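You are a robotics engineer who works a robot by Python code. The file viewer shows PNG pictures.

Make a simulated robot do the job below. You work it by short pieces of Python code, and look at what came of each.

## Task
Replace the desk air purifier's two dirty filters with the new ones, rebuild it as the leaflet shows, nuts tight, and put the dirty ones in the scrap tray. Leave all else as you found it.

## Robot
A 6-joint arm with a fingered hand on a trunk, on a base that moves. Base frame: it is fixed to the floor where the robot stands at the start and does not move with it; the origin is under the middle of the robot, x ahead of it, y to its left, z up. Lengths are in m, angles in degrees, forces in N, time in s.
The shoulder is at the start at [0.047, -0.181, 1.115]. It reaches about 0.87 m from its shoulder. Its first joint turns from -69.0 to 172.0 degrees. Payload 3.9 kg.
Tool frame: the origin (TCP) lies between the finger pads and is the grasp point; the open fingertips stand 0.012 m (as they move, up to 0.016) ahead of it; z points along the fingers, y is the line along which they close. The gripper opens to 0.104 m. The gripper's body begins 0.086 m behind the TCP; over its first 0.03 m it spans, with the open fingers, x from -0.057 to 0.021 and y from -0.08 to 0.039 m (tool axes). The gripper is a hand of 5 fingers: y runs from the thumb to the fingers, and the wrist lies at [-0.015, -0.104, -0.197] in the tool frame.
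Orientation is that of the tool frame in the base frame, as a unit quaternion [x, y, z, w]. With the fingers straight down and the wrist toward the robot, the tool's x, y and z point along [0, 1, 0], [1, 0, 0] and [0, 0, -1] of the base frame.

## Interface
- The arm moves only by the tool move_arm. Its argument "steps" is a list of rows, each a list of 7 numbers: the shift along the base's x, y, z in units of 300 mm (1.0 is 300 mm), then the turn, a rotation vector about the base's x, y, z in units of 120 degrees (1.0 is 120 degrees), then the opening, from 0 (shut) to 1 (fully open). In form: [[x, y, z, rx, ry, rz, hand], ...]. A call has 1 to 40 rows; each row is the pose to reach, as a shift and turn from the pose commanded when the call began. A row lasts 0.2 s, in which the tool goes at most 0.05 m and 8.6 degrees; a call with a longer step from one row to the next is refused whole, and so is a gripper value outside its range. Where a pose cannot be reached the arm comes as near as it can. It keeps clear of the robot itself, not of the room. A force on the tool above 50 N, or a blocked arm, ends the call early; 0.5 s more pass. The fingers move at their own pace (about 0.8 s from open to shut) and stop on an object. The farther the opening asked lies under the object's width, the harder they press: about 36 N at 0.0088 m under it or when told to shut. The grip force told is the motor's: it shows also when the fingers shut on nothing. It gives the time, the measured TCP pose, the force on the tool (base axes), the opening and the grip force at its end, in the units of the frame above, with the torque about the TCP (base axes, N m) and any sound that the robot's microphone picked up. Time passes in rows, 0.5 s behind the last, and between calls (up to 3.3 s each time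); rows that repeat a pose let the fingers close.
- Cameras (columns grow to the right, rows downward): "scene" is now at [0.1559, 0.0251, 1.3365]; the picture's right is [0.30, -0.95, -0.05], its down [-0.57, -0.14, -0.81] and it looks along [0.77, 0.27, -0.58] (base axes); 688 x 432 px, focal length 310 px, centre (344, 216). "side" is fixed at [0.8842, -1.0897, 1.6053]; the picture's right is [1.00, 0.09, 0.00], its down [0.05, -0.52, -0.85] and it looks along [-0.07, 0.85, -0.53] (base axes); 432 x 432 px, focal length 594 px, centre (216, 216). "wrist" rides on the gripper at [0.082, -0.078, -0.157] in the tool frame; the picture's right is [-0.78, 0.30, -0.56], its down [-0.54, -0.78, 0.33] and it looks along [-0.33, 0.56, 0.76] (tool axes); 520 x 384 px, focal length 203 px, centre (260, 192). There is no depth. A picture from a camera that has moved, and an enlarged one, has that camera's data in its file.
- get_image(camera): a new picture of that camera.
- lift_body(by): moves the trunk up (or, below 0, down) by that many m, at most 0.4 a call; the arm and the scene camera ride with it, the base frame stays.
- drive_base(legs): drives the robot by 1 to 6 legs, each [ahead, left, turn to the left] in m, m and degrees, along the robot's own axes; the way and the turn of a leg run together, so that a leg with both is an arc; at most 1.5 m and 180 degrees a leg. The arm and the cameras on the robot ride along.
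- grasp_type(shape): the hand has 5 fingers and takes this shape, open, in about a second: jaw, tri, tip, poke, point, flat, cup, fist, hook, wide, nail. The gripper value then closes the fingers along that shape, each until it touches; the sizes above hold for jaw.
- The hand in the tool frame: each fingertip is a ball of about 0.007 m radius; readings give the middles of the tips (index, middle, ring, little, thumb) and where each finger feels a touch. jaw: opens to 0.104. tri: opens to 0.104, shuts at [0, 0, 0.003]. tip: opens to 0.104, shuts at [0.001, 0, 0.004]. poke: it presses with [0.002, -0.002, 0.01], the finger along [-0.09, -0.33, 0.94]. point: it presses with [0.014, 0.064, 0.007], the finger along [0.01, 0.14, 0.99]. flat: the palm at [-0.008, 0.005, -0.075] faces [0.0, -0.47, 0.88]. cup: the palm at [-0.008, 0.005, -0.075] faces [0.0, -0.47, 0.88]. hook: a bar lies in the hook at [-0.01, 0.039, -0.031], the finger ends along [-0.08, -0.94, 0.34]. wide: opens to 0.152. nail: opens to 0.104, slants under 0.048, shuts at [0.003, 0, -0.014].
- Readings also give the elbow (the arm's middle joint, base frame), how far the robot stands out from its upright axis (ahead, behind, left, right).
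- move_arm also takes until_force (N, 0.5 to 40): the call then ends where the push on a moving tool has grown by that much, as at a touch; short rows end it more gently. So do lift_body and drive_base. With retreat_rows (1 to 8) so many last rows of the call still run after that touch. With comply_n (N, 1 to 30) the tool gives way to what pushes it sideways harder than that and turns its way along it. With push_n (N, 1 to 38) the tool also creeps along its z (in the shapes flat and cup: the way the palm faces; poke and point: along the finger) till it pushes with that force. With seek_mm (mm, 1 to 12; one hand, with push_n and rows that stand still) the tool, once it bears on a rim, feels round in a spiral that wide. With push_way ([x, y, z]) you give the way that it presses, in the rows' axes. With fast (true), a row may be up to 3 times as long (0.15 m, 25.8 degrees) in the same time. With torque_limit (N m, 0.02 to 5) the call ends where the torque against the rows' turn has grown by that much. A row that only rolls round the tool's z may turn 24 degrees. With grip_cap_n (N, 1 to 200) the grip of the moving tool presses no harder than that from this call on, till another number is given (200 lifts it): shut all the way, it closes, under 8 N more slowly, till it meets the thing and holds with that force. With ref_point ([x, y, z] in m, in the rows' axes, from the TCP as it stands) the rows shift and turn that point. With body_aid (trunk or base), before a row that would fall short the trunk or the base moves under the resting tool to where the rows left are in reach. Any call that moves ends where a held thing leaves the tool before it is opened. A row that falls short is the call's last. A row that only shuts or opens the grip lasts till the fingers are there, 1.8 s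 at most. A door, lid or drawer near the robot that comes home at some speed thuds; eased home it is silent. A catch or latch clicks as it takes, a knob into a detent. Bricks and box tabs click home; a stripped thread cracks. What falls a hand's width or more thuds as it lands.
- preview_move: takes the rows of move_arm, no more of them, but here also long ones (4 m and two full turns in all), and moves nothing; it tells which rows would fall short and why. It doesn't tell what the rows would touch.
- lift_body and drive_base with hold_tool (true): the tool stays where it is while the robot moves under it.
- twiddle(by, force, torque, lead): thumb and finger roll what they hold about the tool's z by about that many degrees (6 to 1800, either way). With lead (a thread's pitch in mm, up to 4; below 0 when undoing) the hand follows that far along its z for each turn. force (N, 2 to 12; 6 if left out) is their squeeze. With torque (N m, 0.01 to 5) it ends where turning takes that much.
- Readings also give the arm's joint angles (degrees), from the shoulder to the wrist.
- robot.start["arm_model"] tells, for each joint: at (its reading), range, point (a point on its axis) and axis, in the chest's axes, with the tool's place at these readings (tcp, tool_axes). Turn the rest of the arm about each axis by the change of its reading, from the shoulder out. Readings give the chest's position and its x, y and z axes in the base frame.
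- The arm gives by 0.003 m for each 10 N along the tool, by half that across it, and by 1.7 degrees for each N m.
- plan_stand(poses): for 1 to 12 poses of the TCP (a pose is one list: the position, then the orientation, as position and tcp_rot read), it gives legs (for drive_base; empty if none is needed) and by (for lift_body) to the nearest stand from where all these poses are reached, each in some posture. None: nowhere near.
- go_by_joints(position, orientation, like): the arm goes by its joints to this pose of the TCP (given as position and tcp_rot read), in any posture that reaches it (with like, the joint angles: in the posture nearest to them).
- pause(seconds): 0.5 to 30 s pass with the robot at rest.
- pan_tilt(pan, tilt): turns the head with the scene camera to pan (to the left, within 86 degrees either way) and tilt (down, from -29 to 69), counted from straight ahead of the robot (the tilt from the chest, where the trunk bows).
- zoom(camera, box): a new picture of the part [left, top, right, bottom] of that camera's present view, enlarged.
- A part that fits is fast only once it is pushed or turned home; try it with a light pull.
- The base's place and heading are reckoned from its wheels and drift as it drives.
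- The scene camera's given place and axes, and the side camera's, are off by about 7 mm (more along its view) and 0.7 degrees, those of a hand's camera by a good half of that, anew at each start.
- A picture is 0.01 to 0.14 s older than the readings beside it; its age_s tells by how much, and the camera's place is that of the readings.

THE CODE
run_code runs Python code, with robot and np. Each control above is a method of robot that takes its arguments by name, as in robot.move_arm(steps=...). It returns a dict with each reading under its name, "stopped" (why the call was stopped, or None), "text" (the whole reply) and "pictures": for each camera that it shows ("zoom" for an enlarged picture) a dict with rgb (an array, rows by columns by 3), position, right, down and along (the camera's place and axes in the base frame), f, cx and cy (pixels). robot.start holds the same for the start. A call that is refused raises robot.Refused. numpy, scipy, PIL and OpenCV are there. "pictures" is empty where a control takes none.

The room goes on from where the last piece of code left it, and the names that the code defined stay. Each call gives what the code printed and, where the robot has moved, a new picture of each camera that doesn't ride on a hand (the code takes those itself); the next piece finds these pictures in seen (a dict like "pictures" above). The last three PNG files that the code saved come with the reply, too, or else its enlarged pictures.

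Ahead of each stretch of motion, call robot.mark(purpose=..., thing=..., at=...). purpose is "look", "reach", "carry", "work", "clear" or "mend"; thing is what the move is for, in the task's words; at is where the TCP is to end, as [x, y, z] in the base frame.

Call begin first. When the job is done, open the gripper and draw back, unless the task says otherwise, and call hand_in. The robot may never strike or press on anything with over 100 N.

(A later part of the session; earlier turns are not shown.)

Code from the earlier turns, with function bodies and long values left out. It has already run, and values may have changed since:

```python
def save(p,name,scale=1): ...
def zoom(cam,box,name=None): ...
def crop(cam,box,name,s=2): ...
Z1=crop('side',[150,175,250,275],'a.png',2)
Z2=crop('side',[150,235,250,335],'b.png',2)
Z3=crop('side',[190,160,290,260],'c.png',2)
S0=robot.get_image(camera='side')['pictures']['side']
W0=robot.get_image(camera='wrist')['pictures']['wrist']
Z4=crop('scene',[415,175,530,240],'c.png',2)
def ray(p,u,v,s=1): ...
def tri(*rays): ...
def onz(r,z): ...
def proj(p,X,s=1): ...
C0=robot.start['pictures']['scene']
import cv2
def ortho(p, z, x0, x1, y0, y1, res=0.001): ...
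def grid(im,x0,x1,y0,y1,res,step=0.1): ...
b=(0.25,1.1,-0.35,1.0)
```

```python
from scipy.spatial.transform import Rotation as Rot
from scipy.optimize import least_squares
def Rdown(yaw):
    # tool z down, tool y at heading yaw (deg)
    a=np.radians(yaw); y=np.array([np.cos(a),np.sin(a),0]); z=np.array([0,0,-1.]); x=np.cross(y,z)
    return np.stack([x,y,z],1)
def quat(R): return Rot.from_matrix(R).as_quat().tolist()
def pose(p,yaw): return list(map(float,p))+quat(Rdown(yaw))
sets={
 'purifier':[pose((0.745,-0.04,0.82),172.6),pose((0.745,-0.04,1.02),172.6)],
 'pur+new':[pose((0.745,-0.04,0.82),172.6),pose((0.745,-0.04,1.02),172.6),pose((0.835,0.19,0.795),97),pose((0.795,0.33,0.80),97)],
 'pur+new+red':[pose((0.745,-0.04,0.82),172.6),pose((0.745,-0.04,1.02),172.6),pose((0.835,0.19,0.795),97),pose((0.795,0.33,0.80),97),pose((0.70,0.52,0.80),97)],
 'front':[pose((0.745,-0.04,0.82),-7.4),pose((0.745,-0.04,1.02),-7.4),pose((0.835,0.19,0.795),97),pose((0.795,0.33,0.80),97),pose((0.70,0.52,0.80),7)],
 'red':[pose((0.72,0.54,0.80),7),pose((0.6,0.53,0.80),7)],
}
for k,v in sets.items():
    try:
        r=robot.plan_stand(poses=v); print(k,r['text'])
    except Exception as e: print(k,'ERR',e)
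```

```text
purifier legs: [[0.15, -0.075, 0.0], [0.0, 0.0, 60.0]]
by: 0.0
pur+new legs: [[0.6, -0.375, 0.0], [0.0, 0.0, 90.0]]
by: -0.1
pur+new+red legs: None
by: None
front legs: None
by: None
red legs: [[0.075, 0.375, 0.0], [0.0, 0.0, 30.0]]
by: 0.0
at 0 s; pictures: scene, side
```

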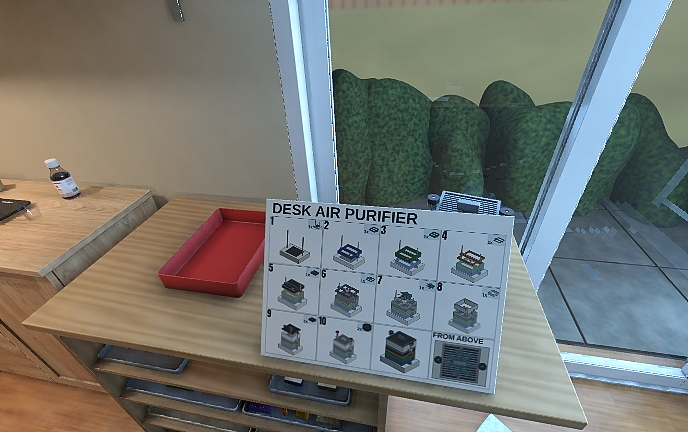

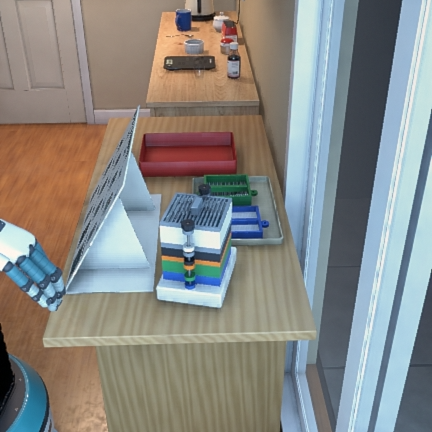

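```python
AM=robot.start['arm_model']
q0=np.array(AM['at']); RNG=np.array(AM['range']); PT=np.array(AM['point']); AX=np.array(AM['axis'])
TCP0=np.array(AM['tcp']); R0=np.array(AM['tool_axes']).T
J=[0,1,3,4,5,6]
def fk(q):
    R=np.eye(3); t=np.zeros(3); pts=[]
    for j in range(7):
        pts.append(R@PT[j]+t)
        if j==2: continue
        Rj=Rot.from_rotvec(AX[j]/np.linalg.norm(AX[j])*np.radians(q[j]-q0[j])).as_matrix()
        t=t+R@(PT[j]-Rj@PT[j]); R=R@Rj
    return R@TCP0+t,R@R0,np.array(pts)
def ik(p,R,qi):
    def f(x):
        q=np.zeros(7); q[J]=x
        pp,RR,_=fk(q)
        return np.r_[(pp-p),0.2*Rot.from_matrix(RR@R.T).as_rotvec()]
    x0=np.clip(np.array(qi)[J],RNG[J,0]+.01,RNG[J,1]-.01)
    s=least_squares(f,x0,bounds=(RNG[J,0],RNG[J,1]),x_scale=50,max_nfev=60)
    q=np.zeros(7); q[J]=s.x
    return q,np.linalg.norm(s.fun)
def chest(x,y,h,dz=0,pitch=8.2,fw=0.0):
    Rz=Rot.from_euler('z',h,degrees=True).as_matrix()
    return np.array([x,y,1.12+dz])+Rz@np.array([0.011+fw,-0.004,0]),Rz@Rot.from_euler('y',pitch,degrees=True).as_matrix()
rng=np.random.default_rng(0)
def allik(p,R,ch,n=14):
    c,Rc=ch; out=[]
    for i in range(n):
        qi=q0 if i==0 else rng.uniform(RNG[:,0],RNG[:,1])
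        q,e=ik(Rc.T@(np.array(p)-c),Rc.T@R,qi)
        if e<1e-3 and not any(np.abs(q-o).max()<2 for o in out): out.append(q)
    return [(q,Rc@fk(q)[2][3]+c) for q in out]
T={'purlow':((0.745,-0.04,0.82),172.6),'purhigh':((0.745,-0.04,1.02),172.6),'blue':((0.835,0.19,0.795),97),'green':((0.795,0.33,0.80),97),
   'A':((0.91,-0.09,0.80),97),'B':((0.90,0.05,0.79),97),'C':((0.56,-0.17,0.79),97),'C2':((0.56,-0.17,0.79),187)}
for st in [(0.6,-0.375,90,0),(0.6,-0.42,100,0),(0.55,-0.40,90,0.1)]:
    print(st); ch=chest(*st)
    for k,(p,yw) in T.items():
        for q,e in allik(p,Rdown(yw),ch,8): print('  ',k,q.round(0),e.round(2))
```

```text
(0.6, -0.375, 90, 0)
   purlow [-37. 132.   0. 140.  31.   3.  33.] [ 1.03 -0.15  1.25]
   purlow [-38. 131.   0. 135.   8.   6.  55.] [ 1.03 -0.15  1.24]
   purlow [  15.   34.    0.  121. -106.  101.  130.] [ 0.97 -0.26  0.85]
   purhigh [  51.   39.    0.  144.  110. -113.    4.] [ 0.99 -0.13  0.95]
   purhigh [ -0. 132.   0. 130. -16.  40. 102.] [ 1.03 -0.27  1.33]
   blue [ 31.   4.   0. 106.   8. -93.  -4.] [ 0.81 -0.17  0.82]
   green [ 55.  -2.   0.  66.   2. -76.  -6.] [ 0.77 -0.07  0.91]
   green [  55.   12.    0.   62. -163.   73.  167.] [ 0.85 -0.07  0.92]
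   B [  0.  41.   0. 134.  32. -81.  21.] [ 1.   -0.33  0.86]
(0.6, -0.42, 100, 0)
   purlow [-26. 125.   0. 141. 102.  -7. -28.] [ 1.01 -0.16  1.26]
   purlow [  8.  55.   0. 117. -94.  80. 132.] [ 1.03 -0.27  0.93]
   purlow [  3.  56.   0. 141.  80. -79. -26.] [ 1.04 -0.28  0.93]
   purhigh [ 43.  68.   0. 140. 113. -90.  -7.] [ 1.06 -0.19  1.03]
   purhigh [ 47.  50.   0. 117. -81. 109. 156.] [ 0.99 -0.14  0.97]
   purhigh [  7. 112.   0. 122. -40.  53. 124.] [ 1.07 -0.26  1.24]
   blue [ 29.  22.   0. 105.  19. -88.   8.] [ 0.87 -0.18  0.84]
   green [  57.   23.    0.   54. -157.   69.  169.] [ 0.86 -0.07  0.94]
(0.55, -0.4, 90, 0.1)
   purlow [-53. 146.   0. 128.  88.  19. -22.] [ 0.92 -0.1   1.32]
   purlow [   5.   26.    0.  127.   64. -100.  -53.] [ 0.88 -0.34  0.92]
   purlow [   7.   36.    0.  105. -108.   89.  109.] [ 0.93 -0.33  0.95]
   purhigh [ 31.  45.   0. 116. -90. 105. 137.] [ 0.97 -0.23  1.01]
   purhigh [-16. 120.   0. 122. -31.  37.  98.] [ 1.02 -0.26  1.35]
   blue [  29.   27.    0.   78. -146.   65.  167.] [ 0.88 -0.22  0.95]
   blue [ 29.  11.   0.  89.  15. -73.  -7.] [ 0.79 -0.21  0.92]
   green [ 60.   3.   0.  37.   9. -53. -12.] [ 0.75 -0.07  1.04]
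   B [-59. 125.   0.  99. -47. -20. 165.] [ 1.   -0.16  1.26]
   B [ -1.  36.   0. 115.  31. -64.   8.] [ 0.93 -0.36  0.95]
   C2 [ -12.   -7.    0.  126. -148.  109.   91.] [ 0.69 -0.43  0.9 ]
at 0 s; pictures: none, as the robot has not moved
```

```python
robot.mark(purpose='look',thing='floor at the right end of the table',at=[0.5419,-0.4514,1.0644])
r=robot.pan_tilt(pan=-40,tilt=55)
print(r['text'])
```

```text
t: 1.7
position: [0.5418, -0.4511, 1.0645]
tcp_rot: [0.707, 0.707, 0.0, -0.001]
contact_force: [0.3, 1.0, -0.6]
wrist_torque: [-0.01, 0.0, -0.01]
gripper_width: 0.1035
gripper_force: 0.0
shape: jaw
fingertips: [[0.0053, 0.0573, 0.0028], [-0.011, 0.059, 0.0036], [-0.0278, 0.0595, 0.0], [-0.0431, 0.0564, -0.0193], [0.0002, -0.059, 0.0025]]
joint angles: [-6.0, 136.9, 0.0, 97.5, 129.2, -33.7, 9.4]
elbow: [0.1347, -0.4105, 1.3399]
trunk travel left (down, up): [-0.225, 0.232]
robot x, y, heading: [-0.0011, 0.0015, -0.3]
stands out: [0.619, 0.284, 0.284, 0.513]
chest position: [0.0098, -0.0038, 1.1199]
chest axes: [[0.9897, 0.0005, -0.1429], [0.0, 1.0, 0.0037], [0.1429, -0.0036, 0.9897]]
head pan, tilt: [-40.1, 55.1]
at 2 s; pictures: scene, side
```

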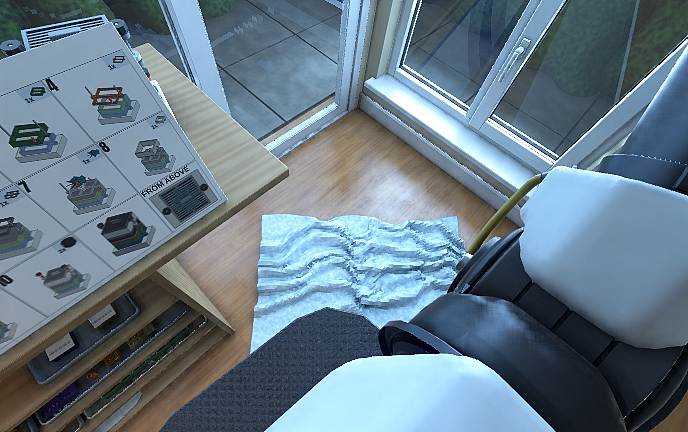

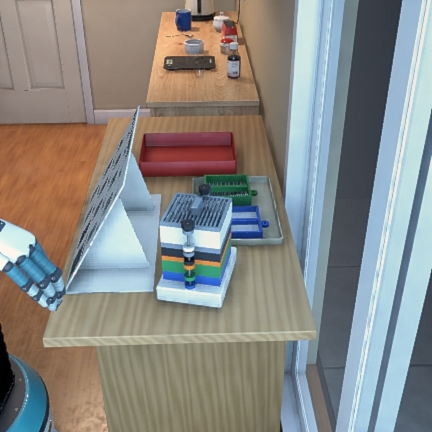

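```python
C1=seen['scene']
print({a:b for a,b in C1.items() if a!='rgb'})
Zc=crop('scene',[230,190,490,360],'a.png',2)
b=(-0.2,1.4,-1.5,0.6)
save(grid(ortho(C1,0.0,*b,0.002),*b,0.002,0.2),'b.png')
print('corner1',tri(ray(C1,262,215),ray(W0,287,411,2)))
print('corner2',tri(ray(C1,457,216),ray(W0,436,745,2)))
print('table corner',tri(ray(C1,288,169),ray(W0,52,490,2)))
print('cab corner floor',onz(ray(C1,234,333),0))
print('room corner floor',onz(ray(C1,356,108),0))
Zd=crop('wrist',[0,190,240,384],'c.png',2)
```

```text
{'position': array([ 0.115 , -0.0541,  1.2993]), 'right': array([-0.6372, -0.7656,  0.0892]), 'down': array([-0.7028,  0.5296, -0.4751]), 'along': array([ 0.3165, -0.3654, -0.8754]), 'f': 309.9, 'cx': 344.0, 'cy': 216.0, 'age_s': 0.124}
corner1 (array([ 0.83  , -0.2895, -0.0071]), [0.0066, 0.0066])
corner2 (array([ 0.2504, -1.0689, -0.034 ]), [0.0045, 0.0045])
table corner (array([ 0.4642, -0.2474,  0.7747]), [0.0056, 0.0056])
cab corner floor [0.4467 0.073  0.    ]
room corner floor [ 1.1023 -1.1202  0.    ]
at 2 s; pictures: a.png, b.png, c.png
```

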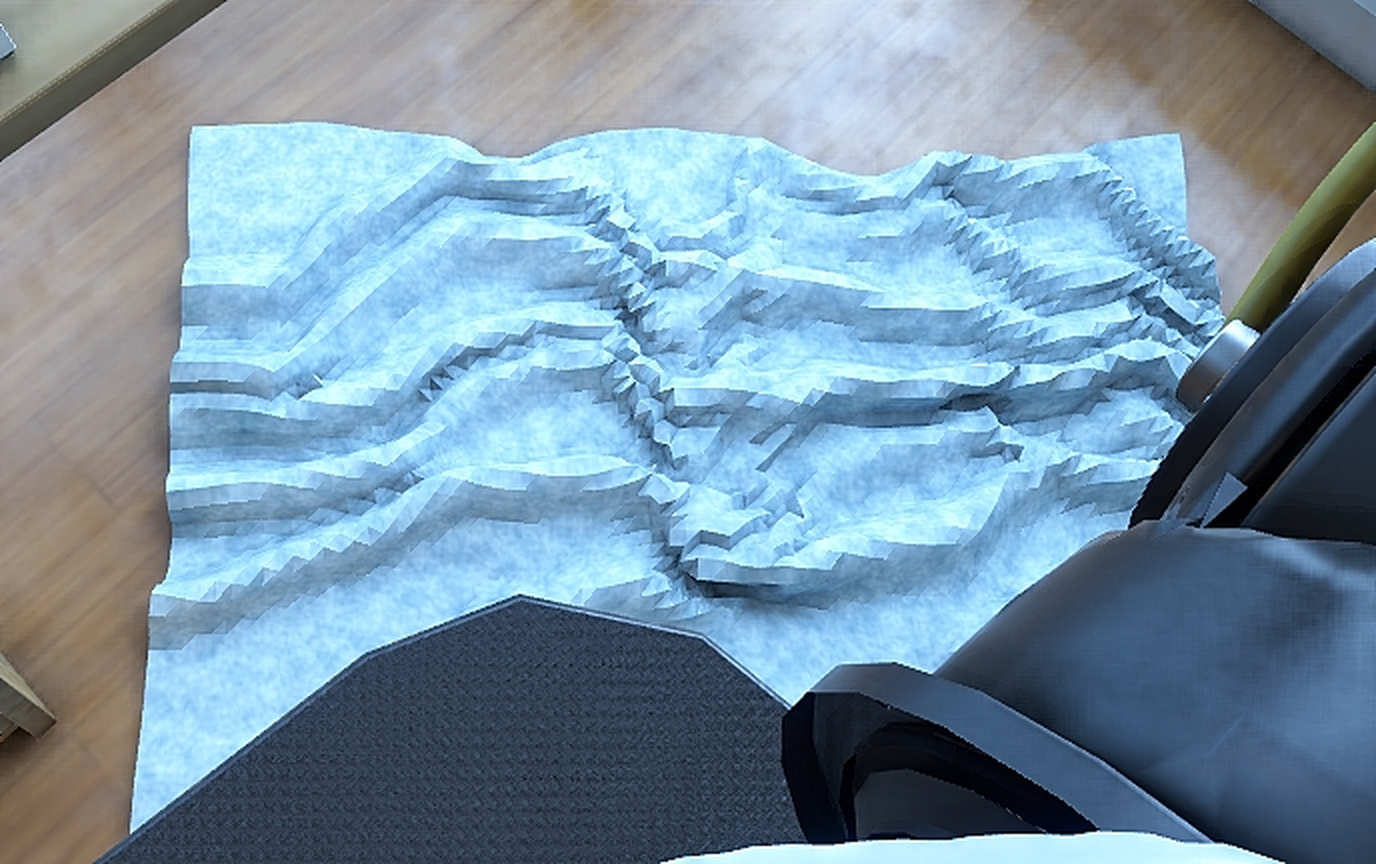

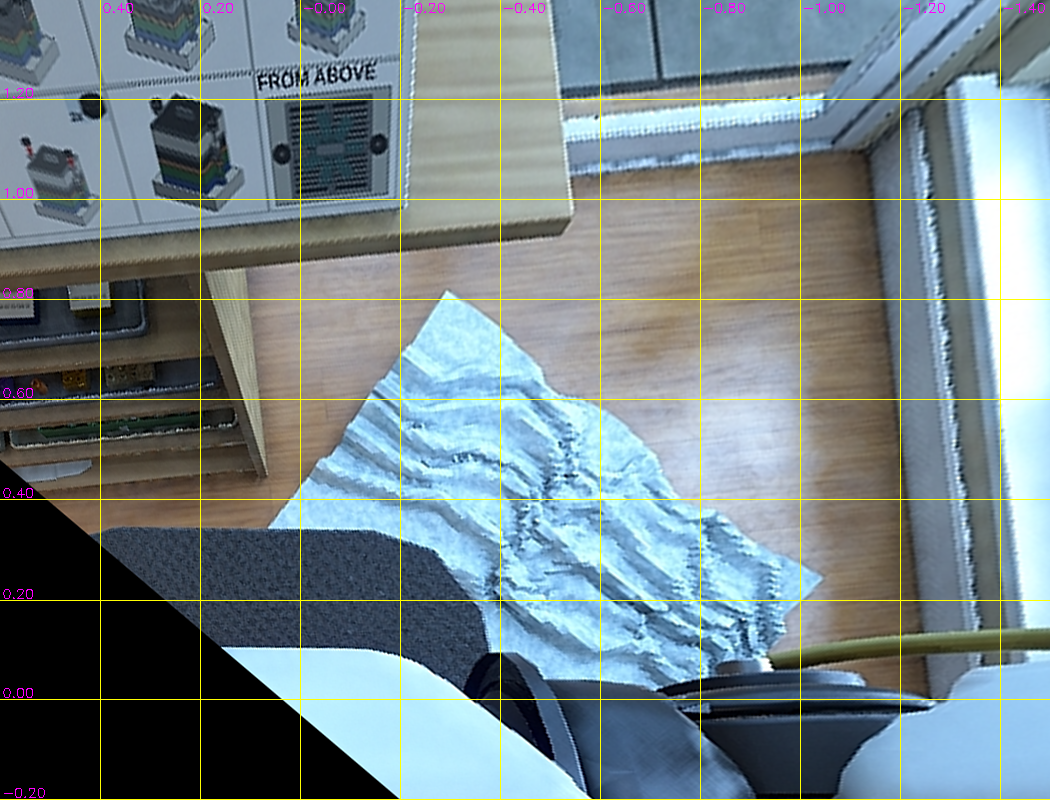

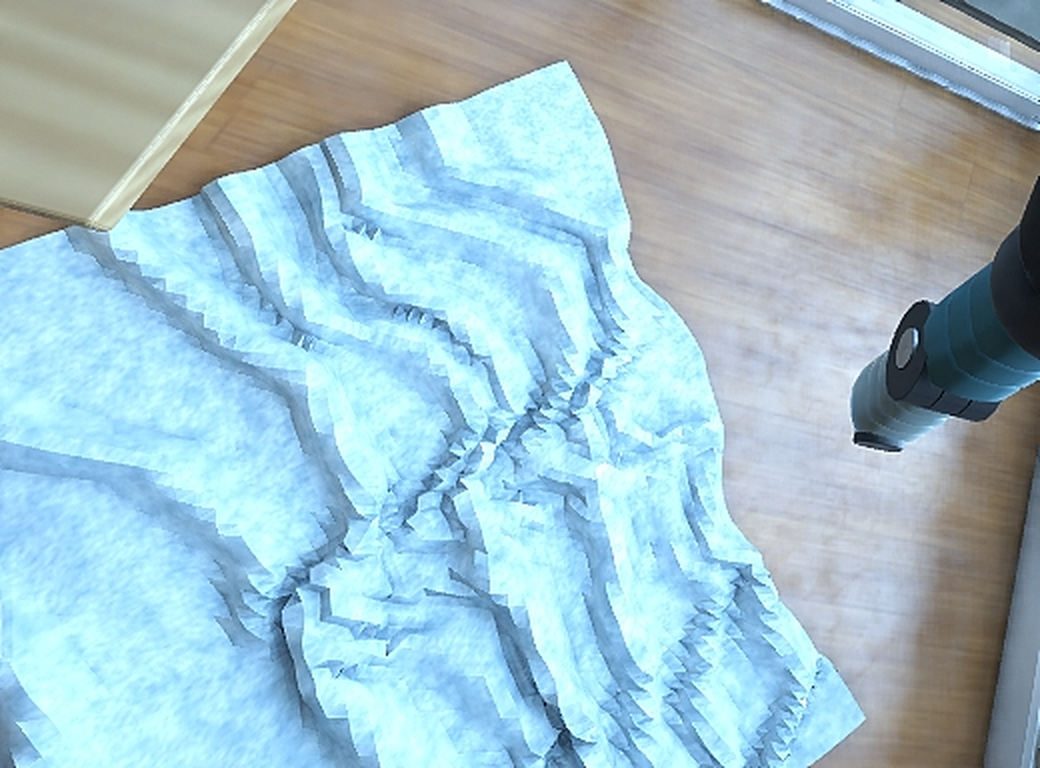

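```python
import time
AXN=AX/np.maximum(np.linalg.norm(AX,axis=1,keepdims=True),1e-9)
def skew(a): return np.array([[0,-a[2],a[1]],[a[2],0,-a[0]],[-a[1],a[0],0]])
KS=[skew(a) for a in AXN]
def fkb(Q):
    n=len(Q); R=np.tile(np.eye(3),(n,1,1)); t=np.zeros((n,3)); P=[];A=[]
    for j in range(7):
        P.append(R@PT[j]+t); A.append(R@AXN[j])
        if j==2: continue
        th=np.radians(Q[:,j]-q0[j])[:,None,None]
        Rj=np.eye(3)+np.sin(th)*KS[j]+(1-np.cos(th))*(KS[j]@KS[j])
        t=t+np.einsum('nij,nj->ni',R,PT[j]-Rj@PT[j]); R=R@Rj
    return R@TCP0+t,R@R0,np.stack(P,1),np.stack(A,1)
def ikb(p,R,Q,it=30):
    Q=Q.copy()
    for i in range(it):
        pp,RR,P,A=fkb(Q)
        e=np.concatenate([p-pp,0.25*Rot.from_matrix(R@RR.transpose(0,2,1)).as_rotvec()],1)
        Jm=np.concatenate([np.cross(A[:,J],pp[:,None]-P[:,J]),0.25*A[:,J]],2).transpose(0,2,1)
        lam=1e-3 if i<it-8 else 1e-5
        dq=np.linalg.solve(Jm.transpose(0,2,1)@Jm+lam*np.eye(6),np.einsum('nij,ni->nj',Jm,e)[...,None])[...,0]
        dq=np.degrees(dq); m=np.abs(dq).max(1,keepdims=True); dq*=np.minimum(1,30/np.maximum(m,1e-9))
        Q[:,J]+=dq; Q=np.clip(Q,RNG[:,0],RNG[:,1])
    pp,RR,P,A=fkb(Q)
    err=np.linalg.norm(np.concatenate([p-pp,0.25*Rot.from_matrix(R@RR.transpose(0,2,1)).as_rotvec()],1),axis=1)
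    sv=np.linalg.svd(Jm,compute_uv=False)[:,-1]
    return Q,err,P,A,sv
TA=np.radians(7.2); TU=np.array([np.cos(TA),np.sin(TA),0]); TV=np.array([-np.sin(TA),np.cos(TA),0]); TO=np.array([0.464,-0.247,0])
def toT(X): X=np.asarray(X)-TO; return np.stack([X@TU,X@TV,X[...,2]],-1)
def frT(u,v,z): return TO+u*TU+v*TV+np.array([0,0,z])
def dbox(X,lo,hi): 
    d=np.maximum(np.maximum(np.array(lo)-X,X-np.array(hi)),0); return np.linalg.norm(d,axis=-1)
def clear(X,pur=True):
    Xt=toT(X)
    d=dbox(Xt,[0,0,0.745],[0.55,1.1,0.80])
    d=np.minimum(d,0.58-Xt[...,0])
    d=np.minimum(d,dbox(Xt,[0.0,0.125,0.77],[0.175,0.555,1.045]))
    if pur: d=np.minimum(d,dbox(Xt,[0.24,0.085,0.77],[0.37,0.26,0.98]))
    return d
def armclear(P,A,ch):
    c,Rc=ch
    Pw=P@Rc.T+c; Aw=A@Rc.T
    w5=Pw[:,4]+Aw[:,4]*0.205; el=Pw[:,4]-Aw[:,4]*0.1
    segs=[(Pw[:,1],Pw[:,3],0.06),(el,w5,0.05),(w5,Pw[:,5],0.05),(Pw[:,5],Pw[:,6],0.045)]
    out=np.full(len(P),9.)
    for a,b,r_ in segs:
        for s in np.linspace(0,1,6): out=np.minimum(out,clear(a+(b-a)*s)-r_)
    return out,Pw[:,3]
print(toT(np.array([[0.745,-0.04,0.8],[0.835,0.19,0.8],[0.795,0.33,0.8],[0.6153,-0.097,1.04],[0.5644,0.3171,1.04],[0.66,0.54,0.8]])))
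seeds={'down':[20,25,0,110,20,-80,0],'downflip':[20,35,0,100,-140,80,140],'up':[-30,125,0,120,60,0,0],'up2':[-20,120,0,120,-30,40,100],'down3':[20,45,0,130,80,-90,-30]}
T={'purlow':((0.745,-0.04,0.82),172.6),'purhigh':((0.745,-0.04,1.02),172.6),'blue':((0.835,0.19,0.795),97),'green':((0.795,0.33,0.80),97),
   'A':((0.91,-0.09,0.80),97),'B':((0.90,0.05,0.79),97),'A2':((0.91,-0.09,0.80),150),'B2':((0.90,0.05,0.79),150)}
def table(st,T=T):
    ch=chest(*st); c,Rc=ch
    ks=[(k,s) for k in T for s in seeds]
    p=np.array([Rc.T@(np.array(T[k][0])-c) for k,s in ks]); R=np.array([Rc.T@Rdown(T[k][1]) for k,s in ks]); Q=np.array([seeds[s] for k,s in ks],float)
    Q,err,P,A,sv=ikb(p,R,Q); cl,el=armclear(P,A,ch)
    mg=np.minimum(Q-RNG[:,0],RNG[:,1]-Q)[:,J].min(1)
    return ks,Q,err,cl,el,mg,sv
t0=time.time()
for st in [(0.6,-0.375,90,0.1),(0.55,-0.39,90,0.15),(0.6,-0.39,110,0.15),(0.52,-0.39,70,0.15)]:
    print(st); ks,Q,err,cl,el,mg,sv=table(st); last=None
    for i,k in enumerate(ks):
        if err[i]<1e-3: print('  ',k,Q[i].round(0),el[i].round(2),'cl %.3f mg %.0f sv %.3f'%(cl[i],mg[i],sv[i]))
print(time.time()-t0)
```

```text
.  -55.] [ 0.84 -0.33  0.89] cl -0.037 mg 4 sv 0.057
   ('purlow', 'downflip') [   4.   29.    0.  113. -115.   92.  114.] [ 0.94 -0.32  0.92] cl -0.037 mg 23 sv 0.094
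   ('purlow', 'down3') [   3.    9.    0.  133.   50. -111.  -55.] [ 0.84 -0.33  0.89] cl -0.037 mg 4 sv 0.057
   ('purhigh', 'downflip') [ 32.  34.   0. 124. -96. 112. 146.] [ 0.97 -0.19  0.98] cl 0.007 mg 3 sv 0.067
   ('purhigh', 'up2') [-18. 128.   0. 132. -24.  25.  96.] [ 1.04 -0.21  1.39] cl -0.069 mg 12 sv 0.047
   ('blue', 'down') [ 24.   3.   0.  96.   8. -76.  -6.] [ 0.8  -0.21  0.91] cl -0.050 mg 26 sv 0.119
   ('blue', 'down3') [ 24.   3.   0.  96.   8. -76.  -6.] [ 0.8  -0.21  0.91] cl -0.050 mg 26 sv 0.119
   ('green', 'down') [ 51.  -2.   0.  54.   2. -60.  -6.] [ 0.77 -0.08  1.  ] cl -0.050 mg 21 sv 0.085
   ('green', 'downflip') [  52.   10.    0.   49. -162.   57.  163.] [ 0.84 -0.08  1.  ] cl -0.026 mg 2 sv 0.077
   ('green', 'down3') [ 51.  -2.   0.  54.   2. -60.  -6.] [ 0.77 -0.08  1.  ] cl -0.050 mg 21 sv 0.085
   ('B', 'down') [ -4.  26.   0. 122.  22. -70.   7.] [ 0.93 -0.36  0.92] cl 0.003 mg 22 sv 0.077
   ('B', 'up') [-61. 127.   0. 111. -31. -31. 149.] [ 1.05 -0.13  1.26] cl -0.088 mg 5 sv 0.052
   ('B', 'up2') [-61. 127.   0. 111. -31. -31. 149.] [ 1.05 -0.13  1.26] cl -0.088 mg 5 sv 0.052
   ('B', 'down3') [ -4.  26.   0. 122.  22. -70.   7.] [ 0.93 -0.36  0.92] cl 0.003 mg 22 sv 0.077
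   ('B2', 'down') [  6.  40.   0. 111.  69. -78. -46.] [ 1.   -0.3   0.96] cl -0.032 mg 33 sv 0.080
   ('B2', 'downflip') [   9.   45.    0.   87. -101.   72.  112.] [ 1.02 -0.29  0.98] cl -0.082 mg 43 sv 0.094
   ('B2', 'up') [-58. 132.   0. 111.  76.  19.  -0.] [ 1.03 -0.11  1.28] cl -0.068 mg 8 sv 0.026
   ('B2', 'up2') [-58. 132.   0. 111.  76.  19.  -0.] [ 1.03 -0.11  1.28] cl -0.068 mg 8 sv 0.026
   ('B2', 'down3') [  6.  40.   0. 111.  69. -78. -46.] [ 1.   -0.3   0.96] cl -0.032 mg 33 sv 0.080
(0.55, -0.39, 90, 0.15)
   ('purlow', 'down') [  1.  22.   0. 122.  58. -97. -61.] [ 0.85 -0.35  0.96] cl -0.037 mg 18 sv 0.077
   ('purlow', 'downflip') [   3.   33.    0.  100. -111.   85.  102.] [ 0.91 -0.34  0.99] cl -0.037 mg 30 sv 0.104
   ('purlow', 'down3') [  1.  22.   0. 122.  58. -97. -61.] [ 0.85 -0.35  0.96] cl -0.037 mg 18 sv 0.077
   ('purhigh', 'down') [ 17.  52.   0. 141.  91. -93. -28.] [ 0.99 -0.28  1.07] cl -0.009 mg 3 sv 0.039
   ('purhigh', 'downflip') [ 20.  47.   0. 117. -92.  97. 131.] [ 0.98 -0.26  1.05] cl 0.002 mg 18 sv 0.060
   ('purhigh', 'up2') [-24. 118.   0. 123. -33.  30.  94.] [ 1.02 -0.23  1.38] cl -0.052 mg 21 sv 0.049
   ('purhigh', 'down3') [ 17.  52.   0. 141.  91. -93. -28.] [ 0.99 -0.28  1.07] cl -0.009 mg 3 sv 0.039
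   ('blue', 'down') [ 26.  10.   0.  84.  15. -65.  -9.] [ 0.79 -0.21  0.96] cl -0.050 mg 33 sv 0.120
   ('blue', 'downflip') [  26.   25.    0.   73. -146.   57.  163.] [ 0.87 -0.22  0.99] cl 0.022 mg 9 sv 0.094
   ('blue', 'down3') [ 26.  10.   0.  84.  15. -65.  -9.] [ 0.79 -0.21  0.96] cl -0.050 mg 33 sv 0.120
   ('green', 'down') [ 61.   3.   0.  27.  10. -43. -14.] [ 0.75 -0.06  1.09] cl 0.009 mg 25 sv 0.029
   ('green', 'downflip') [  64.   13.    0.   13. -151.   36.  146.] [ 0.81 -0.06  1.11] cl 0.020 mg 11 sv 0.013
   ('green', 'down3') [ 61.   3.   0.  27.  10. -43. -14.] [ 0.75 -0.06  1.09] cl 0.009 mg 25 sv 0.029
   ('A', 'down') [-45.  62.   0. 122.   4. -28.  52.] [ 1.02 -0.45  1.15] cl -0.022 mg 21 sv 0.018
   ('A', 'up') [-45.  62.   0. 122.   4. -28.  52.] [ 1.02 -0.45  1.15] cl -0.022 mg 21 sv 0.018
   ('A', 'down3') [-45.  62.   0. 122.   4. -28.  52.] [ 1.02 -0.45  1.15] cl -0.022 mg 21 sv 0.018
   ('B', 'down') [ -3.  31.   0. 109.  29. -58.   3.] [ 0.9  -0.36  0.98] cl 0.003 mg 35 sv 0.096
   ('B', 'down3') [ -3.  31.   0. 109.  29. -58.   3.] [ 0.9  -0.36  0.98] cl 0.003 mg 35 sv 0.096
   ('A2', 'down') [-38.  86.   0. 116. 105. -23. -62.] [ 1.06 -0.34  1.23] cl -0.080 mg 28 sv 0.014
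   ('A2', 'downflip') [-29.  67.   0.  93. -67.  43.  90.] [ 1.04 -0.39  1.15] cl -0.064 mg 37 sv 0.041
   ('A2', 'up') [-38.  86.   0. 116. 105. -23. -62.] [ 1.06 -0.34  1.23] cl -0.080 mg 28 sv 0.014
   ('A2', 'up2') [-29.  67.   0.  93. -67.  43.  90.] [ 1.04 -0.39  1.15] cl -0.064 mg 37 sv 0.041
   ('A2', 'down3') [-38.  86.   0. 116. 105. -23. -62.] [ 1.06 -0.34  1.23] cl -0.080 mg 28 sv 0.014
   ('B2', 'down') [ 11.  39.   0.  94.  71. -76. -60.] [ 0.94 -0.3   1.01] cl -0.032 mg 39 sv 0.092
   ('B2', 'downflip') [  13.   42.    0.   69. -100.   72.   97.] [ 0.95 -0.29  1.02] cl -0.075 mg 43 sv 0.093
   ('B2', 'down3') [ 11.  39.   0.  94.  71. -76. -60.] [ 0.94 -0.3   1.01] cl -0.032 mg 39 sv 0.092
(0.6, -0.39, 110, 0.15)
   ('purlow', 'down') [-31.  59.   0. 133.  64. -47. -36.] [ 1.05 -0.26  1.12] cl -0.068 mg 11 sv 0.037
   ('purlow', 'downflip') [-27.  62.   0. 110. -91.  43. 115.] [ 1.05 -0.24  1.12] cl -0.078 mg 34 sv 0.052
   ('purlow', 'down3') [-31.  59.   0. 133.  64. -47. -36.] [ 1.05 -0.26  1.12] cl -0.068 mg 11 sv 0.037
   ('blue', 'down') [  2.  33.   0. 100.  20. -58.  22.] [ 0.93 -0.22  0.99] cl -0.039 mg 44 sv 0.104
   ('blue', 'down3') [  2.  33.   0. 100.  20. -58.  22.] [ 0.93 -0.22  0.99] cl -0.039 mg 44 sv 0.104
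   ('green', 'down') [ 35.  21.   0.  65.  16. -56.   5.] [ 0.81 -0.08  1.01] cl -0.049 mg 44 sv 0.096
   ('green', 'downflip') [  36.   33.    0.   53. -146.   50.  172.] [ 0.87 -0.07  1.04] cl 0.021 mg 0 sv 0.074
   ('green', 'down3') [ 35.  21.   0.  65.  16. -56.   5.] [ 0.81 -0.08  1.01] cl -0.049 mg 44 sv 0.096
   ('B', 'down') [-46.  67.   0. 112.  -7. -29.  83.] [ 1.07 -0.26  1.17] cl -0.096 mg 20 sv 0.014
   ('B', 'up') [-46.  67.   0. 112.  -7. -29.  83.] [ 1.07 -0.26  1.17] cl -0.096 mg 20 sv 0.014
   ('B', 'down3') [-46.  67.   0. 112.  -7. -29.  83.] [ 1.07 -0.26  1.17] cl -0.096 mg 20 sv 0.014
   ('B2', 'down') [-56.  88.   0.  99.  12.  15.  42.] [ 1.06 -0.17  1.24] cl -0.104 mg 10 sv 0.012
   ('B2', 'downflip') [-37.  72.   0.  87. -46.  29.  87.] [ 1.07 -0.22  1.17] cl -0.101 mg 29 sv 0.023
   ('B2', 'up') [-43.  95.   0. 102. 153. -13. -89.] [ 1.05 -0.13  1.26] cl -0.093 mg 11 sv 0.009
   ('B2', 'up2') [-37.  72.   0.  87. -46.  29.  87.] [ 1.07 -0.22  1.17] cl -0.101 mg 29 sv 0.023
   ('B2', 'down3') [-43.  95.   0. 102. 153. -13. -89.] [ 1.05 -0.13  1.26] cl -0.093 mg 11 sv 0.009
(0.52, -0.39, 70, 0.15)
   ('purlow', 'downflip') [  20.    9.    0.   89. -133.  106.   86.] [ 0.79 -0.33  0.95] cl -0.037 mg 9 sv 0.137
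   ('blue', 'down') [ 42.  -9.   0.  60.   8. -61. -26.] [ 0.73 -0.19  1.01] cl -0.040 mg 14 sv 0.098
   ('blue', 'downflip') [  43.    4.    0.   53. -156.   56.  144.] [ 0.8  -0.21  1.01] cl -0.023 mg 8 sv 0.083
   ('blue', 'down3') [ 42.  -9.   0.  60.   8. -61. -26.] [ 0.73 -0.19  1.01] cl -0.040 mg 14 sv 0.098
   ('A', 'down') [ -3.  23.   0. 118.  34. -69. -17.] [ 0.82 -0.48  0.96] cl 0.044 mg 26 sv 0.088
   ('A', 'downflip') [  -2.   41.    0.  100. -124.   53.  155.] [ 0.91 -0.5   1.02] cl -0.002 mg 17 sv 0.084
   ('A', 'down3') [ -3.  23.   0. 118.  34. -69. -17.] [ 0.82 -0.48  0.96] cl 0.044 mg 26 sv 0.088
   ('B', 'down') [ 21.   4.   0.  93.  21. -72. -27.] [ 0.77 -0.32  0.95] cl -0.017 mg 27 sv 0.120
   ('B', 'downflip') [  22.   20.    0.   80. -140.   63.  145.] [ 0.85 -0.35  0.97] cl -0.004 mg 24 sv 0.101
   ('B', 'down3') [ 21.   4.   0.  93.  21. -72. -27.] [ 0.77 -0.32  0.95] cl -0.017 mg 27 sv 0.120
   ('A2', 'down') [ 12.  28.   0. 103.  65. -93. -68.] [ 0.87 -0.41  0.98] cl -0.024 mg 22 sv 0.099
   ('A2', 'downflip') [  14.   35.    0.   80. -108.   85.   92.] [ 0.9  -0.42  1.  ] cl -0.064 mg 30 sv 0.107
   ('A2', 'down3') [ 12.  28.   0. 103.  65. -93. -68.] [ 0.87 -0.41  0.98] cl -0.024 mg 22 sv 0.099
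   ('B2', 'down') [ 37.  10.   0.  71.  46. -95. -78.] [ 0.83 -0.25  1.  ] cl -0.032 mg 20 sv 0.091
   ('B2', 'downflip') [  39.   19.    0.   51. -127.   86.   84.] [ 0.87 -0.27  1.01] cl -0.067 mg 29 sv 0.083
   ('B2', 'down3') [ 37.  10.   0.  71.  46. -95. -78.] [ 0.83 -0.25  1.  ] cl -0.032 mg 20 sv 0.091
0.07499265670776367
at 2 s; pictures: none, as the robot has not moved
```

```python
zt=0.958
g=[onz(ray(Z1,*uv,2),zt) for uv in [(83,408),(604,467),(705,199),(222,151)]]
print(np.array(g)); print([np.linalg.norm(g[i]-g[(i+1)%4]).round(4) for i in range(4)], np.degrees(np.arctan2(*(g[1]-g[0])[[1,0]])))
def zon(r,xy):
    o,d=r; t=(np.array(xy[:2])-o[:2])@d[:2]/(d[:2]@d[:2]); return o[2]+t*d[2]
for n,(p,u,v) in {'grille bot':(Z1,605,495),'shroud bot':(Z1,606,640),'mount bot':(Z1,606,682),'black bot':(Z1,606,757),'orange bot':(Z1,606,793),'green bot':(Z2,606,373),'blue bot':(Z2,606,445)}.items():
    print(n,round(zon(ray(p,u,v,2),g[1]),4))
cen=np.mean(g,0); print('centre',cen)
for z in (0.97,0.972,0.974):
    a=onz(ray(Z1,327,413,2),z); b=onz(ray(Z1,471,105,2),z); print(z,a,b,(a+b)/2,np.linalg.norm(a-b))
print('base',[onz(ray(Z2,*uv,2),0.775) for uv in [(65,556),(615,632)]])
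for n,z,pts in [('green',0.777+0.028,[(122,131),(500,124),(532,311)]),('blue',0.777+0.02,[(589,394),(629,620)]),('tray',0.79,[(20,152),(688,141),(806,684)])]:
    P_=np.array([onz(ray(Z3,*uv,2),z) for uv in pts]); print(n,P_,toT(P_),np.linalg.norm(np.diff(P_,axis=0),axis=1))
print('leaflet base',toT(np.array([onz(ray(S0,*uv,2.5),0.776) for uv in [(165,735),(383,729),(402,486),(373,667),(385,525)]])))
print('table corners',toT(np.array([onz(ray(S0,*uv,2.5),0.775) for uv in [(108,848),(790,828)]])))
print('red',toT(np.array([onz(ray(S0,*uv,2.5),0.82) for uv in [(349,405),(592,402),(583,331),(359,333)]])))
print('pur',toT(np.array(g)))
```

```text
[[ 0.6823 -0.0824  0.958 ]
 [ 0.8068 -0.0973  0.958 ]
 [ 0.8222  0.0284  0.958 ]
 [ 0.6974  0.0423  0.958 ]]
[np.float64(0.1253), np.float64(0.1266), np.float64(0.1256), np.float64(0.1256)] -6.83500296323125
grille bot 0.9502
shroud bot 0.9092
mount bot 0.897
black bot 0.875
orange bot 0.8643
green bot 0.8344
blue bot 0.8121
centre [ 0.7522 -0.0273  0.958 ]
0.97 [ 0.7426 -0.0984  0.97  ] [0.7608 0.0504 0.97  ] [ 0.7517 -0.024   0.97  ] 0.14983098988454158
0.972 [ 0.7431 -0.1015  0.972 ] [0.7612 0.0468 0.972 ] [ 0.7521 -0.0274  0.972 ] 0.14935930409866252
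0.974 [ 0.7435 -0.1046  0.974 ] [0.7616 0.0432 0.974 ] [ 0.7525 -0.0307  0.974 ] 0.14888761831278333
base [array([ 0.6726, -0.1066,  0.775 ]), array([ 0.8122, -0.1237,  0.775 ])]
green [[0.7203 0.4172 0.805 ]
 [0.8457 0.433  0.805 ]
 [0.8608 0.3083 0.805 ]] [[0.3376 0.6268 0.805 ]
 [0.4639 0.6268 0.805 ]
 [0.4632 0.5012 0.805 ]] [0.1264 0.1256]
blue [[0.8798 0.2723 0.797 ]
 [0.8945 0.1464 0.797 ]] [[0.4776 0.4631 0.797 ]
 [0.4764 0.3363 0.797 ]] [0.1268]
tray [[0.6846 0.4274 0.79  ]
 [0.9089 0.4546 0.79  ]
 [0.9453 0.1282 0.79  ]] [[0.3034 0.6415 0.79  ]
 [0.5293 0.6403 0.79  ]
 [0.5245 0.3119 0.79  ]] [0.226  0.3284]
leaflet base [[0.0237 0.1381 0.776 ]
 [0.214  0.1388 0.776 ]
 [0.2138 0.5708 0.776 ]
 [0.2001 0.2305 0.776 ]
 [0.1988 0.4864 0.776 ]]
table corners [[ 0.0026 -0.0008  0.775 ]
 [ 0.5492  0.0004  0.775 ]]
red [[0.1491 0.6888 0.82  ]
 [0.4357 0.6852 0.82  ]
 [0.4384 0.8917 0.82  ]
 [0.1476 0.8969 0.82  ]]
pur [[0.2373 0.1359 0.958 ]
 [0.3588 0.1056 0.958 ]
 [0.3899 0.2283 0.958 ]
 [0.2678 0.2577 0.958 ]]
at 2 s; pictures: none, as the robot has not moved
```

```python
PC=np.array([0.752,-0.030,0]); PYAW=-7.0
def purax(yaw=None):
    a=np.radians(PYAW if yaw is None else yaw); return np.array([np.cos(a),np.sin(a),0]),np.array([-np.sin(a),np.cos(a),0])
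def clear2(X,level):
    Xt=toT(X); pu,pv=purax()
    d=dbox(Xt,[0,0,0.745],[0.55,1.1,0.80])
    d=np.minimum(d,0.58-Xt[...,0])
    d=np.minimum(d,dbox(Xt,[0.0,0.138,0.77],[0.175,0.57,1.045]))
    Xp=np.stack([(X-PC)@pu,(X-PC)@pv,X[...,2]],-1)
    d=np.minimum(d,dbox(Xp,[-.063,-.063,0.77],[.063,.063,level]))
    for s in (-1,1): d=np.minimum(d,dbox(Xp,[-.004,s*.075-.004,0.77],[.004,s*.075+.004,0.972]))
    return d
def armclear2(P,A,c,Rc,level):
    Pw=np.einsum('nij,nkj->nki',Rc,P)+c[:,None]; Aw=np.einsum('nij,nkj->nki',Rc,A)
    w5=Pw[:,4]+Aw[:,4]*0.205; el=Pw[:,4]-Aw[:,4]*0.1
    segs=[(Pw[:,1],Pw[:,3],0.055),(el,w5,0.045),(w5,Pw[:,5],0.045),(Pw[:,5],Pw[:,6],0.04)]
    out=np.full(len(P),9.)
    for a,b,r_ in segs:
        for s in np.linspace(0,1,9): out=np.minimum(out,clear2(a+(b-a)*s,level)-r_)
    return out,Pw[:,3],w5
PS={'purlow':(PC+[0,0,0.828],173,0.835),'purmid':(PC+[0,0,0.93],173,0.95),'purhigh':(PC+[0,0,1.03],173,0.95),
 'blue':(frT(0.414,0.40,0.795),97,0.81),'green':(frT(0.40,0.564,0.80),97,0.835),
 'A':(frT(0.47,0.075,0.80),97,0.95),'B':(frT(0.485,0.235,0.785),97,0.90),'C':(frT(0.11,0.06,0.795),97,0.86),'C2':(frT(0.11,0.06,0.795),187,0.86),'C3':(frT(0.11,0.06,0.795),150,0.86)}
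stands=[(x,y,h) for x in np.arange(0.42,0.72,0.04) for y in (-0.46,-0.42,-0.39,-0.36) for h in range(50,125,10)]
dzs=[0.05,0.10,0.15,0.19,0.225]
res={}
for sn in ('down','downflip'):
  for k,(p,yw,lv) in PS.items():
    L=[chest(x,y,h,dz,pitch=4) for (x,y,h) in stands for dz in dzs]
    c=np.array([l[0] for l in L]); Rc=np.array([l[1] for l in L])
    pp=np.einsum('nji,nj->ni',Rc,p-c); RR=Rc.transpose(0,2,1)@Rdown(yw)
    Q,err,P,A,sv=ikb(pp,RR,np.tile(np.array(seeds[sn],float),(len(L),1)))
    cl,el,w5=armclear2(P,A,c,Rc,lv); mg=np.minimum(Q-RNG[:,0],RNG[:,1]-Q)[:,J].min(1)
    ok=(err<1e-3)&(mg>4)&(sv>0.03)&((Q[:,5]<0)==(sn=='down'))
    res[sn,k]=np.where(ok,cl,-1).reshape(len(stands),len(dzs))
for sn in ('down','downflip'):
    ks=['purlow','purmid','purhigh','blue','green','A','B']
    sc=np.min([res[sn,k].max(1) for k in ks],0)
    print(sn)
    for i in np.argsort(-sc)[:10]:
        print(np.round(stands[i],2),round(sc[i],3),' '.join('%s %.3f@%.2f'%(k,res[sn,k][i].max(),dzs[res[sn,k][i].argmax()]) for k in PS))
```

```text
down
[ 0.54 -0.39 90.  ] -0.012 purlow 0.048@0.23 purmid 0.094@0.23 purhigh 0.036@0.23 blue -0.003@0.23 green -0.012@0.05 A 0.050@0.23 B 0.035@0.23 C -1.000@0.05 C2 -1.000@0.05 C3 -1.000@0.05
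[ 0.54 -0.36 90.  ] -0.015 purlow 0.048@0.19 purmid 0.090@0.23 purhigh -0.010@0.23 blue -0.005@0.23 green -0.015@0.10 A 0.050@0.23 B 0.035@0.23 C -1.000@0.05 C2 -1.000@0.05 C3 -1.000@0.05
[  0.66  -0.42 100.  ] -0.018 purlow 0.048@0.19 purmid 0.094@0.19 purhigh 0.067@0.23 blue -0.007@0.23 green -0.018@0.05 A 0.042@0.23 B 0.035@0.19 C -1.000@0.05 C2 -1.000@0.05 C3 -1.000@0.05
[ 0.58 -0.39 90.  ] -0.022 purlow 0.048@0.23 purmid 0.094@0.19 purhigh 0.081@0.23 blue -0.004@0.23 green -0.022@0.05 A 0.050@0.23 B 0.035@0.23 C -1.000@0.05 C2 -1.000@0.05 C3 -1.000@0.05
[  0.62  -0.42 100.  ] -0.023 purlow 0.048@0.23 purmid 0.070@0.23 purhigh -0.005@0.23 blue -0.007@0.23 green -0.023@0.05 A 0.023@0.23 B 0.035@0.19 C -1.000@0.05 C2 -1.000@0.05 C3 -1.000@0.05
[ 0.42 -0.46 90.  ] -1.0 purlow 0.048@0.15 purmid 0.094@0.19 purhigh 0.117@0.23 blue 0.002@0.15 green -1.000@0.05 A 0.050@0.23 B 0.035@0.23 C 0.109@0.23 C2 0.024@0.15 C3 0.069@0.19
[ 0.42 -0.46 50.  ] -1.0 purlow 0.042@0.15 purmid 0.094@0.23 purhigh -1.000@0.05 blue -1.000@0.05 green -1.000@0.05 A 0.050@0.23 B 0.035@0.05 C -1.000@0.05 C2 -1.000@0.05 C3 -1.000@0.05
[ 0.42 -0.46 60.  ] -1.0 purlow 0.048@0.23 purmid -1.000@0.05 purhigh -1.000@0.05 blue -1.000@0.05 green -1.000@0.05 A 0.050@0.23 B 0.035@0.15 C -1.000@0.05 C2 -1.000@0.05 C3 -1.000@0.05
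[ 0.42 -0.42 50.  ] -1.0 purlow 0.048@0.23 purmid -1.000@0.05 purhigh -1.000@0.05 blue -1.000@0.05 green -1.000@0.05 A 0.050@0.23 B 0.035@0.15 C -1.000@0.05 C2 -1.000@0.05 C3 -1.000@0.05
[ 0.42 -0.42 60.  ] -1.0 purlow 0.042@0.23 purmid -1.000@0.05 purhigh -1.000@0.05 blue -1.000@0.05 green -1.000@0.05 A 0.050@0.23 B 0.035@0.19 C -1.000@0.05 C2 -1.000@0.05 C3 -1.000@0.05
downflip
[ 0.42 -0.46 50.  ] -1.0 purlow 0.048@0.10 purmid 0.081@0.23 purhigh -1.000@0.05 blue -1.000@0.05 green -1.000@0.05 A 0.032@0.23 B 0.004@0.05 C -1.000@0.05 C2 -1.000@0.05 C3 -1.000@0.05
[ 0.42 -0.46 60.  ] -1.0 purlow 0.048@0.15 purmid 0.078@0.23 purhigh -1.000@0.05 blue -1.000@0.05 green -1.000@0.05 A 0.025@0.23 B 0.003@0.10 C -1.000@0.05 C2 0.024@0.23 C3 0.069@0.23
[ 0.42 -0.46 70.  ] -1.0 purlow 0.048@0.15 purmid 0.075@0.23 purhigh -1.000@0.05 blue -1.000@0.05 green -1.000@0.05 A 0.020@0.23 B 0.005@0.15 C -1.000@0.05 C2 0.019@0.23 C3 0.069@0.15
[ 0.42 -0.46 80.  ] -1.0 purlow 0.048@0.15 purmid 0.072@0.23 purhigh -1.000@0.05 blue 0.014@0.05 green -1.000@0.05 A 0.018@0.23 B 0.021@0.23 C -1.000@0.05 C2 0.011@0.23 C3 0.069@0.23
[ 0.42 -0.46 90.  ] -1.0 purlow 0.048@0.10 purmid 0.071@0.23 purhigh 0.068@0.23 blue 0.031@0.05 green -1.000@0.05 A 0.022@0.23 B 0.013@0.23 C -1.000@0.05 C2 0.004@0.23 C3 0.068@0.23
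[  0.42  -0.46 100.  ] -1.0 purlow 0.048@0.10 purmid 0.071@0.23 purhigh -1.000@0.05 blue 0.052@0.05 green -1.000@0.05 A -1.000@0.05 B 0.012@0.23 C -1.000@0.05 C2 -0.000@0.23 C3 0.060@0.23
[  0.42  -0.46 110.  ] -1.0 purlow 0.048@0.23 purmid -1.000@0.05 purhigh -1.000@0.05 blue 0.058@0.15 green -1.000@0.05 A -1.000@0.05 B 0.019@0.23 C -1.000@0.05 C2 -0.003@0.23 C3 0.054@0.23
[  0.42  -0.46 120.  ] -1.0 purlow 0.048@0.23 purmid -1.000@0.05 purhigh -1.000@0.05 blue 0.058@0.19 green -1.000@0.05 A -1.000@0.05 B -1.000@0.05 C -1.000@0.05 C2 0.000@0.23 C3 -1.000@0.05
[ 0.42 -0.42 50.  ] -1.0 purlow 0.048@0.23 purmid 0.080@0.23 purhigh -1.000@0.05 blue -1.000@0.05 green -1.000@0.05 A 0.030@0.23 B 0.006@0.10 C -1.000@0.05 C2 -1.000@0.05 C3 0.069@0.23
[ 0.42 -0.42 60.  ] -1.0 purlow 0.048@0.19 purmid 0.077@0.23 purhigh -1.000@0.05 blue -1.000@0.05 green -1.000@0.05 A 0.024@0.23 B 0.017@0.19 C -1.000@0.05 C2 0.024@0.23 C3 0.069@0.19
at 2 s; pictures: none, as the robot has not moved
```

```python
def search(PS,stands,sn,mgmin=4,svmin=0.03,pitch=4):
    L=[chest(x,y,h,dz,pitch=pitch) for (x,y,h,dz) in stands]
    c=np.array([l[0] for l in L]); Rc=np.array([l[1] for l in L]); out={}
    for k,(p,yw,lv) in PS.items():
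        Rt=Rdown(yw) if np.isscalar(yw) else yw
        pp=np.einsum('nji,nj->ni',Rc,p-c); RR=Rc.transpose(0,2,1)@Rt
        Q,err,P,A,sv=ikb(pp,RR,np.tile(np.array(seeds[sn],float),(len(L),1)))
        cl,el,w5=armclear2(P,A,c,Rc,lv); mg=np.minimum(Q-RNG[:,0],RNG[:,1]-Q)[:,J].min(1)
        ok=(err<1e-3)&((Q[:,5]<0)==(sn=='down'))
        out[k]=dict(ok=ok,cl=cl,mg=mg,sv=sv,Q=Q,el=el,score=np.where(ok,np.minimum(np.minimum(cl/0.03,mg/15),sv/0.06),-1))
    return out
pu,pv=purax()
PS1={'purlow':(PC+[0,0,0.828],173,0.835),'purhigh':(PC+[0,0,1.03],173,0.95),
 'nut1':(PC-0.075*pv+[0,0,1.0],173,0.95),'nut2':(PC+0.075*pv+[0,0,1.0],173,0.95),
 'N1':(frT(0.26,0.05,0.787),173,0.95),
 'A':(frT(0.47,0.075,0.80),97,0.95),'Ah':(frT(0.47,0.075,0.95),110,0.95),'B':(frT(0.485,0.235,0.785),97,0.90),'C':(frT(0.11,0.06,0.795),97,0.86),'Ch':(frT(0.15,0.04,0.95),130,0.86)}
stands=[(x,y,h,dz) for x in np.arange(0.30,0.56,0.03) for y in (-0.55,-0.52,-0.49,-0.46,-0.43) for h in range(60,115,8) for dz in (0.14,0.18,0.22)]
o=search(PS1,stands,'down')
sc=np.min([o[k]['score'] for k in o],0)
for i in np.argsort(-sc)[:8]:
    print(np.round(stands[i],2),round(sc[i],2),' '.join('%s %.2f'%(k,o[k]['score'][i]) for k in o))
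i=np.argmax(sc)
for k in o: print(k,o[k]['Q'][i].round(0),o[k]['el'][i].round(2),round(o[k]['cl'][i],3),round(o[k]['sv'][i],3))
```

```text
[ 0.48 -0.55 60.    0.14] -1.0 purlow -1.00 purhigh -1.00 nut1 -1.00 nut2 -1.00 N1 0.15 A 1.52 Ah 0.91 B -1.00 C -1.00 Ch -1.00
[ 0.45 -0.43 76.    0.18] -1.0 purlow 0.46 purhigh -1.00 nut1 0.06 nut2 -1.00 N1 0.68 A 1.46 Ah -1.00 B 1.18 C -1.00 Ch -1.00
[ 0.45 -0.43 76.    0.22] -1.0 purlow 0.80 purhigh -1.00 nut1 0.09 nut2 -1.00 N1 0.68 A 1.44 Ah 0.60 B 1.18 C -1.00 Ch -1.00
[ 0.45 -0.43 84.    0.14] -1.0 purlow 0.81 purhigh 0.30 nut1 0.51 nut2 -1.00 N1 0.68 A 0.33 Ah -1.00 B 1.18 C -1.00 Ch -1.00
[ 0.45 -0.43 84.    0.18] -1.0 purlow 0.98 purhigh 0.41 nut1 0.64 nut2 -1.00 N1 0.68 A 0.96 Ah -1.00 B 1.18 C -1.00 Ch -1.00
[ 0.45 -0.43 84.    0.22] -1.0 purlow 1.20 purhigh 0.49 nut1 0.80 nut2 0.06 N1 0.68 A 1.07 Ah -1.00 B 1.18 C -1.00 Ch -1.00
[ 0.45 -0.43 92.    0.14] -1.0 purlow 1.27 purhigh 0.42 nut1 -1.00 nut2 0.63 N1 0.68 A -1.00 Ah -1.00 B 1.18 C -1.00 Ch -1.00
[ 0.45 -0.43 92.    0.18] -1.0 purlow 1.45 purhigh 0.52 nut1 -1.00 nut2 0.77 N1 0.68 A 0.00 Ah -1.00 B 1.18 C -1.00 Ch -1.00
purlow [  62.   -1.    0.   32.   31. -103. -109.] [ 0.63 -0.34  1.11] 0.015 0.024
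purhigh [  79.   -1.    0.   32.   36. -115.  -99.] [ 0.64 -0.31  1.2 ] 0.143 0.025
nut1 [  68.    3.    0.   51.   43. -115.  -94.] [ 0.65 -0.34  1.14] 0.134 0.054
nut2 [  77.   -3.    0.   32.   32. -113.  -99.] [ 0.63 -0.31  1.19] 0.149 0.024
N1 [  46.    3.    0.   52.   37. -107. -108.] [ 0.62 -0.4   1.03] 0.019 0.058
A [ 49.  15.   0.  47.  38. -67. -52.] [ 0.68 -0.43  1.05] 0.08 0.002
Ah [ 68.  17.   0.  37.  41. -85. -62.] [ 0.72 -0.39  1.15] 0.027 0.032
B [ 74.   5.   0.   2.  27. -44. -52.] [ 0.67 -0.33  1.17] 0.062 0.033
C [  5. -23.   0. 106.  -2. -79. -43.] [ 0.39 -0.5   0.95] 0.107 0.107
Ch [  26.  -11.    0.  117.   28. -115.  -49.] [ 0.5  -0.44  0.97] 0.121 0.076
at 2 s; pictures: none, as the robot has not moved
```

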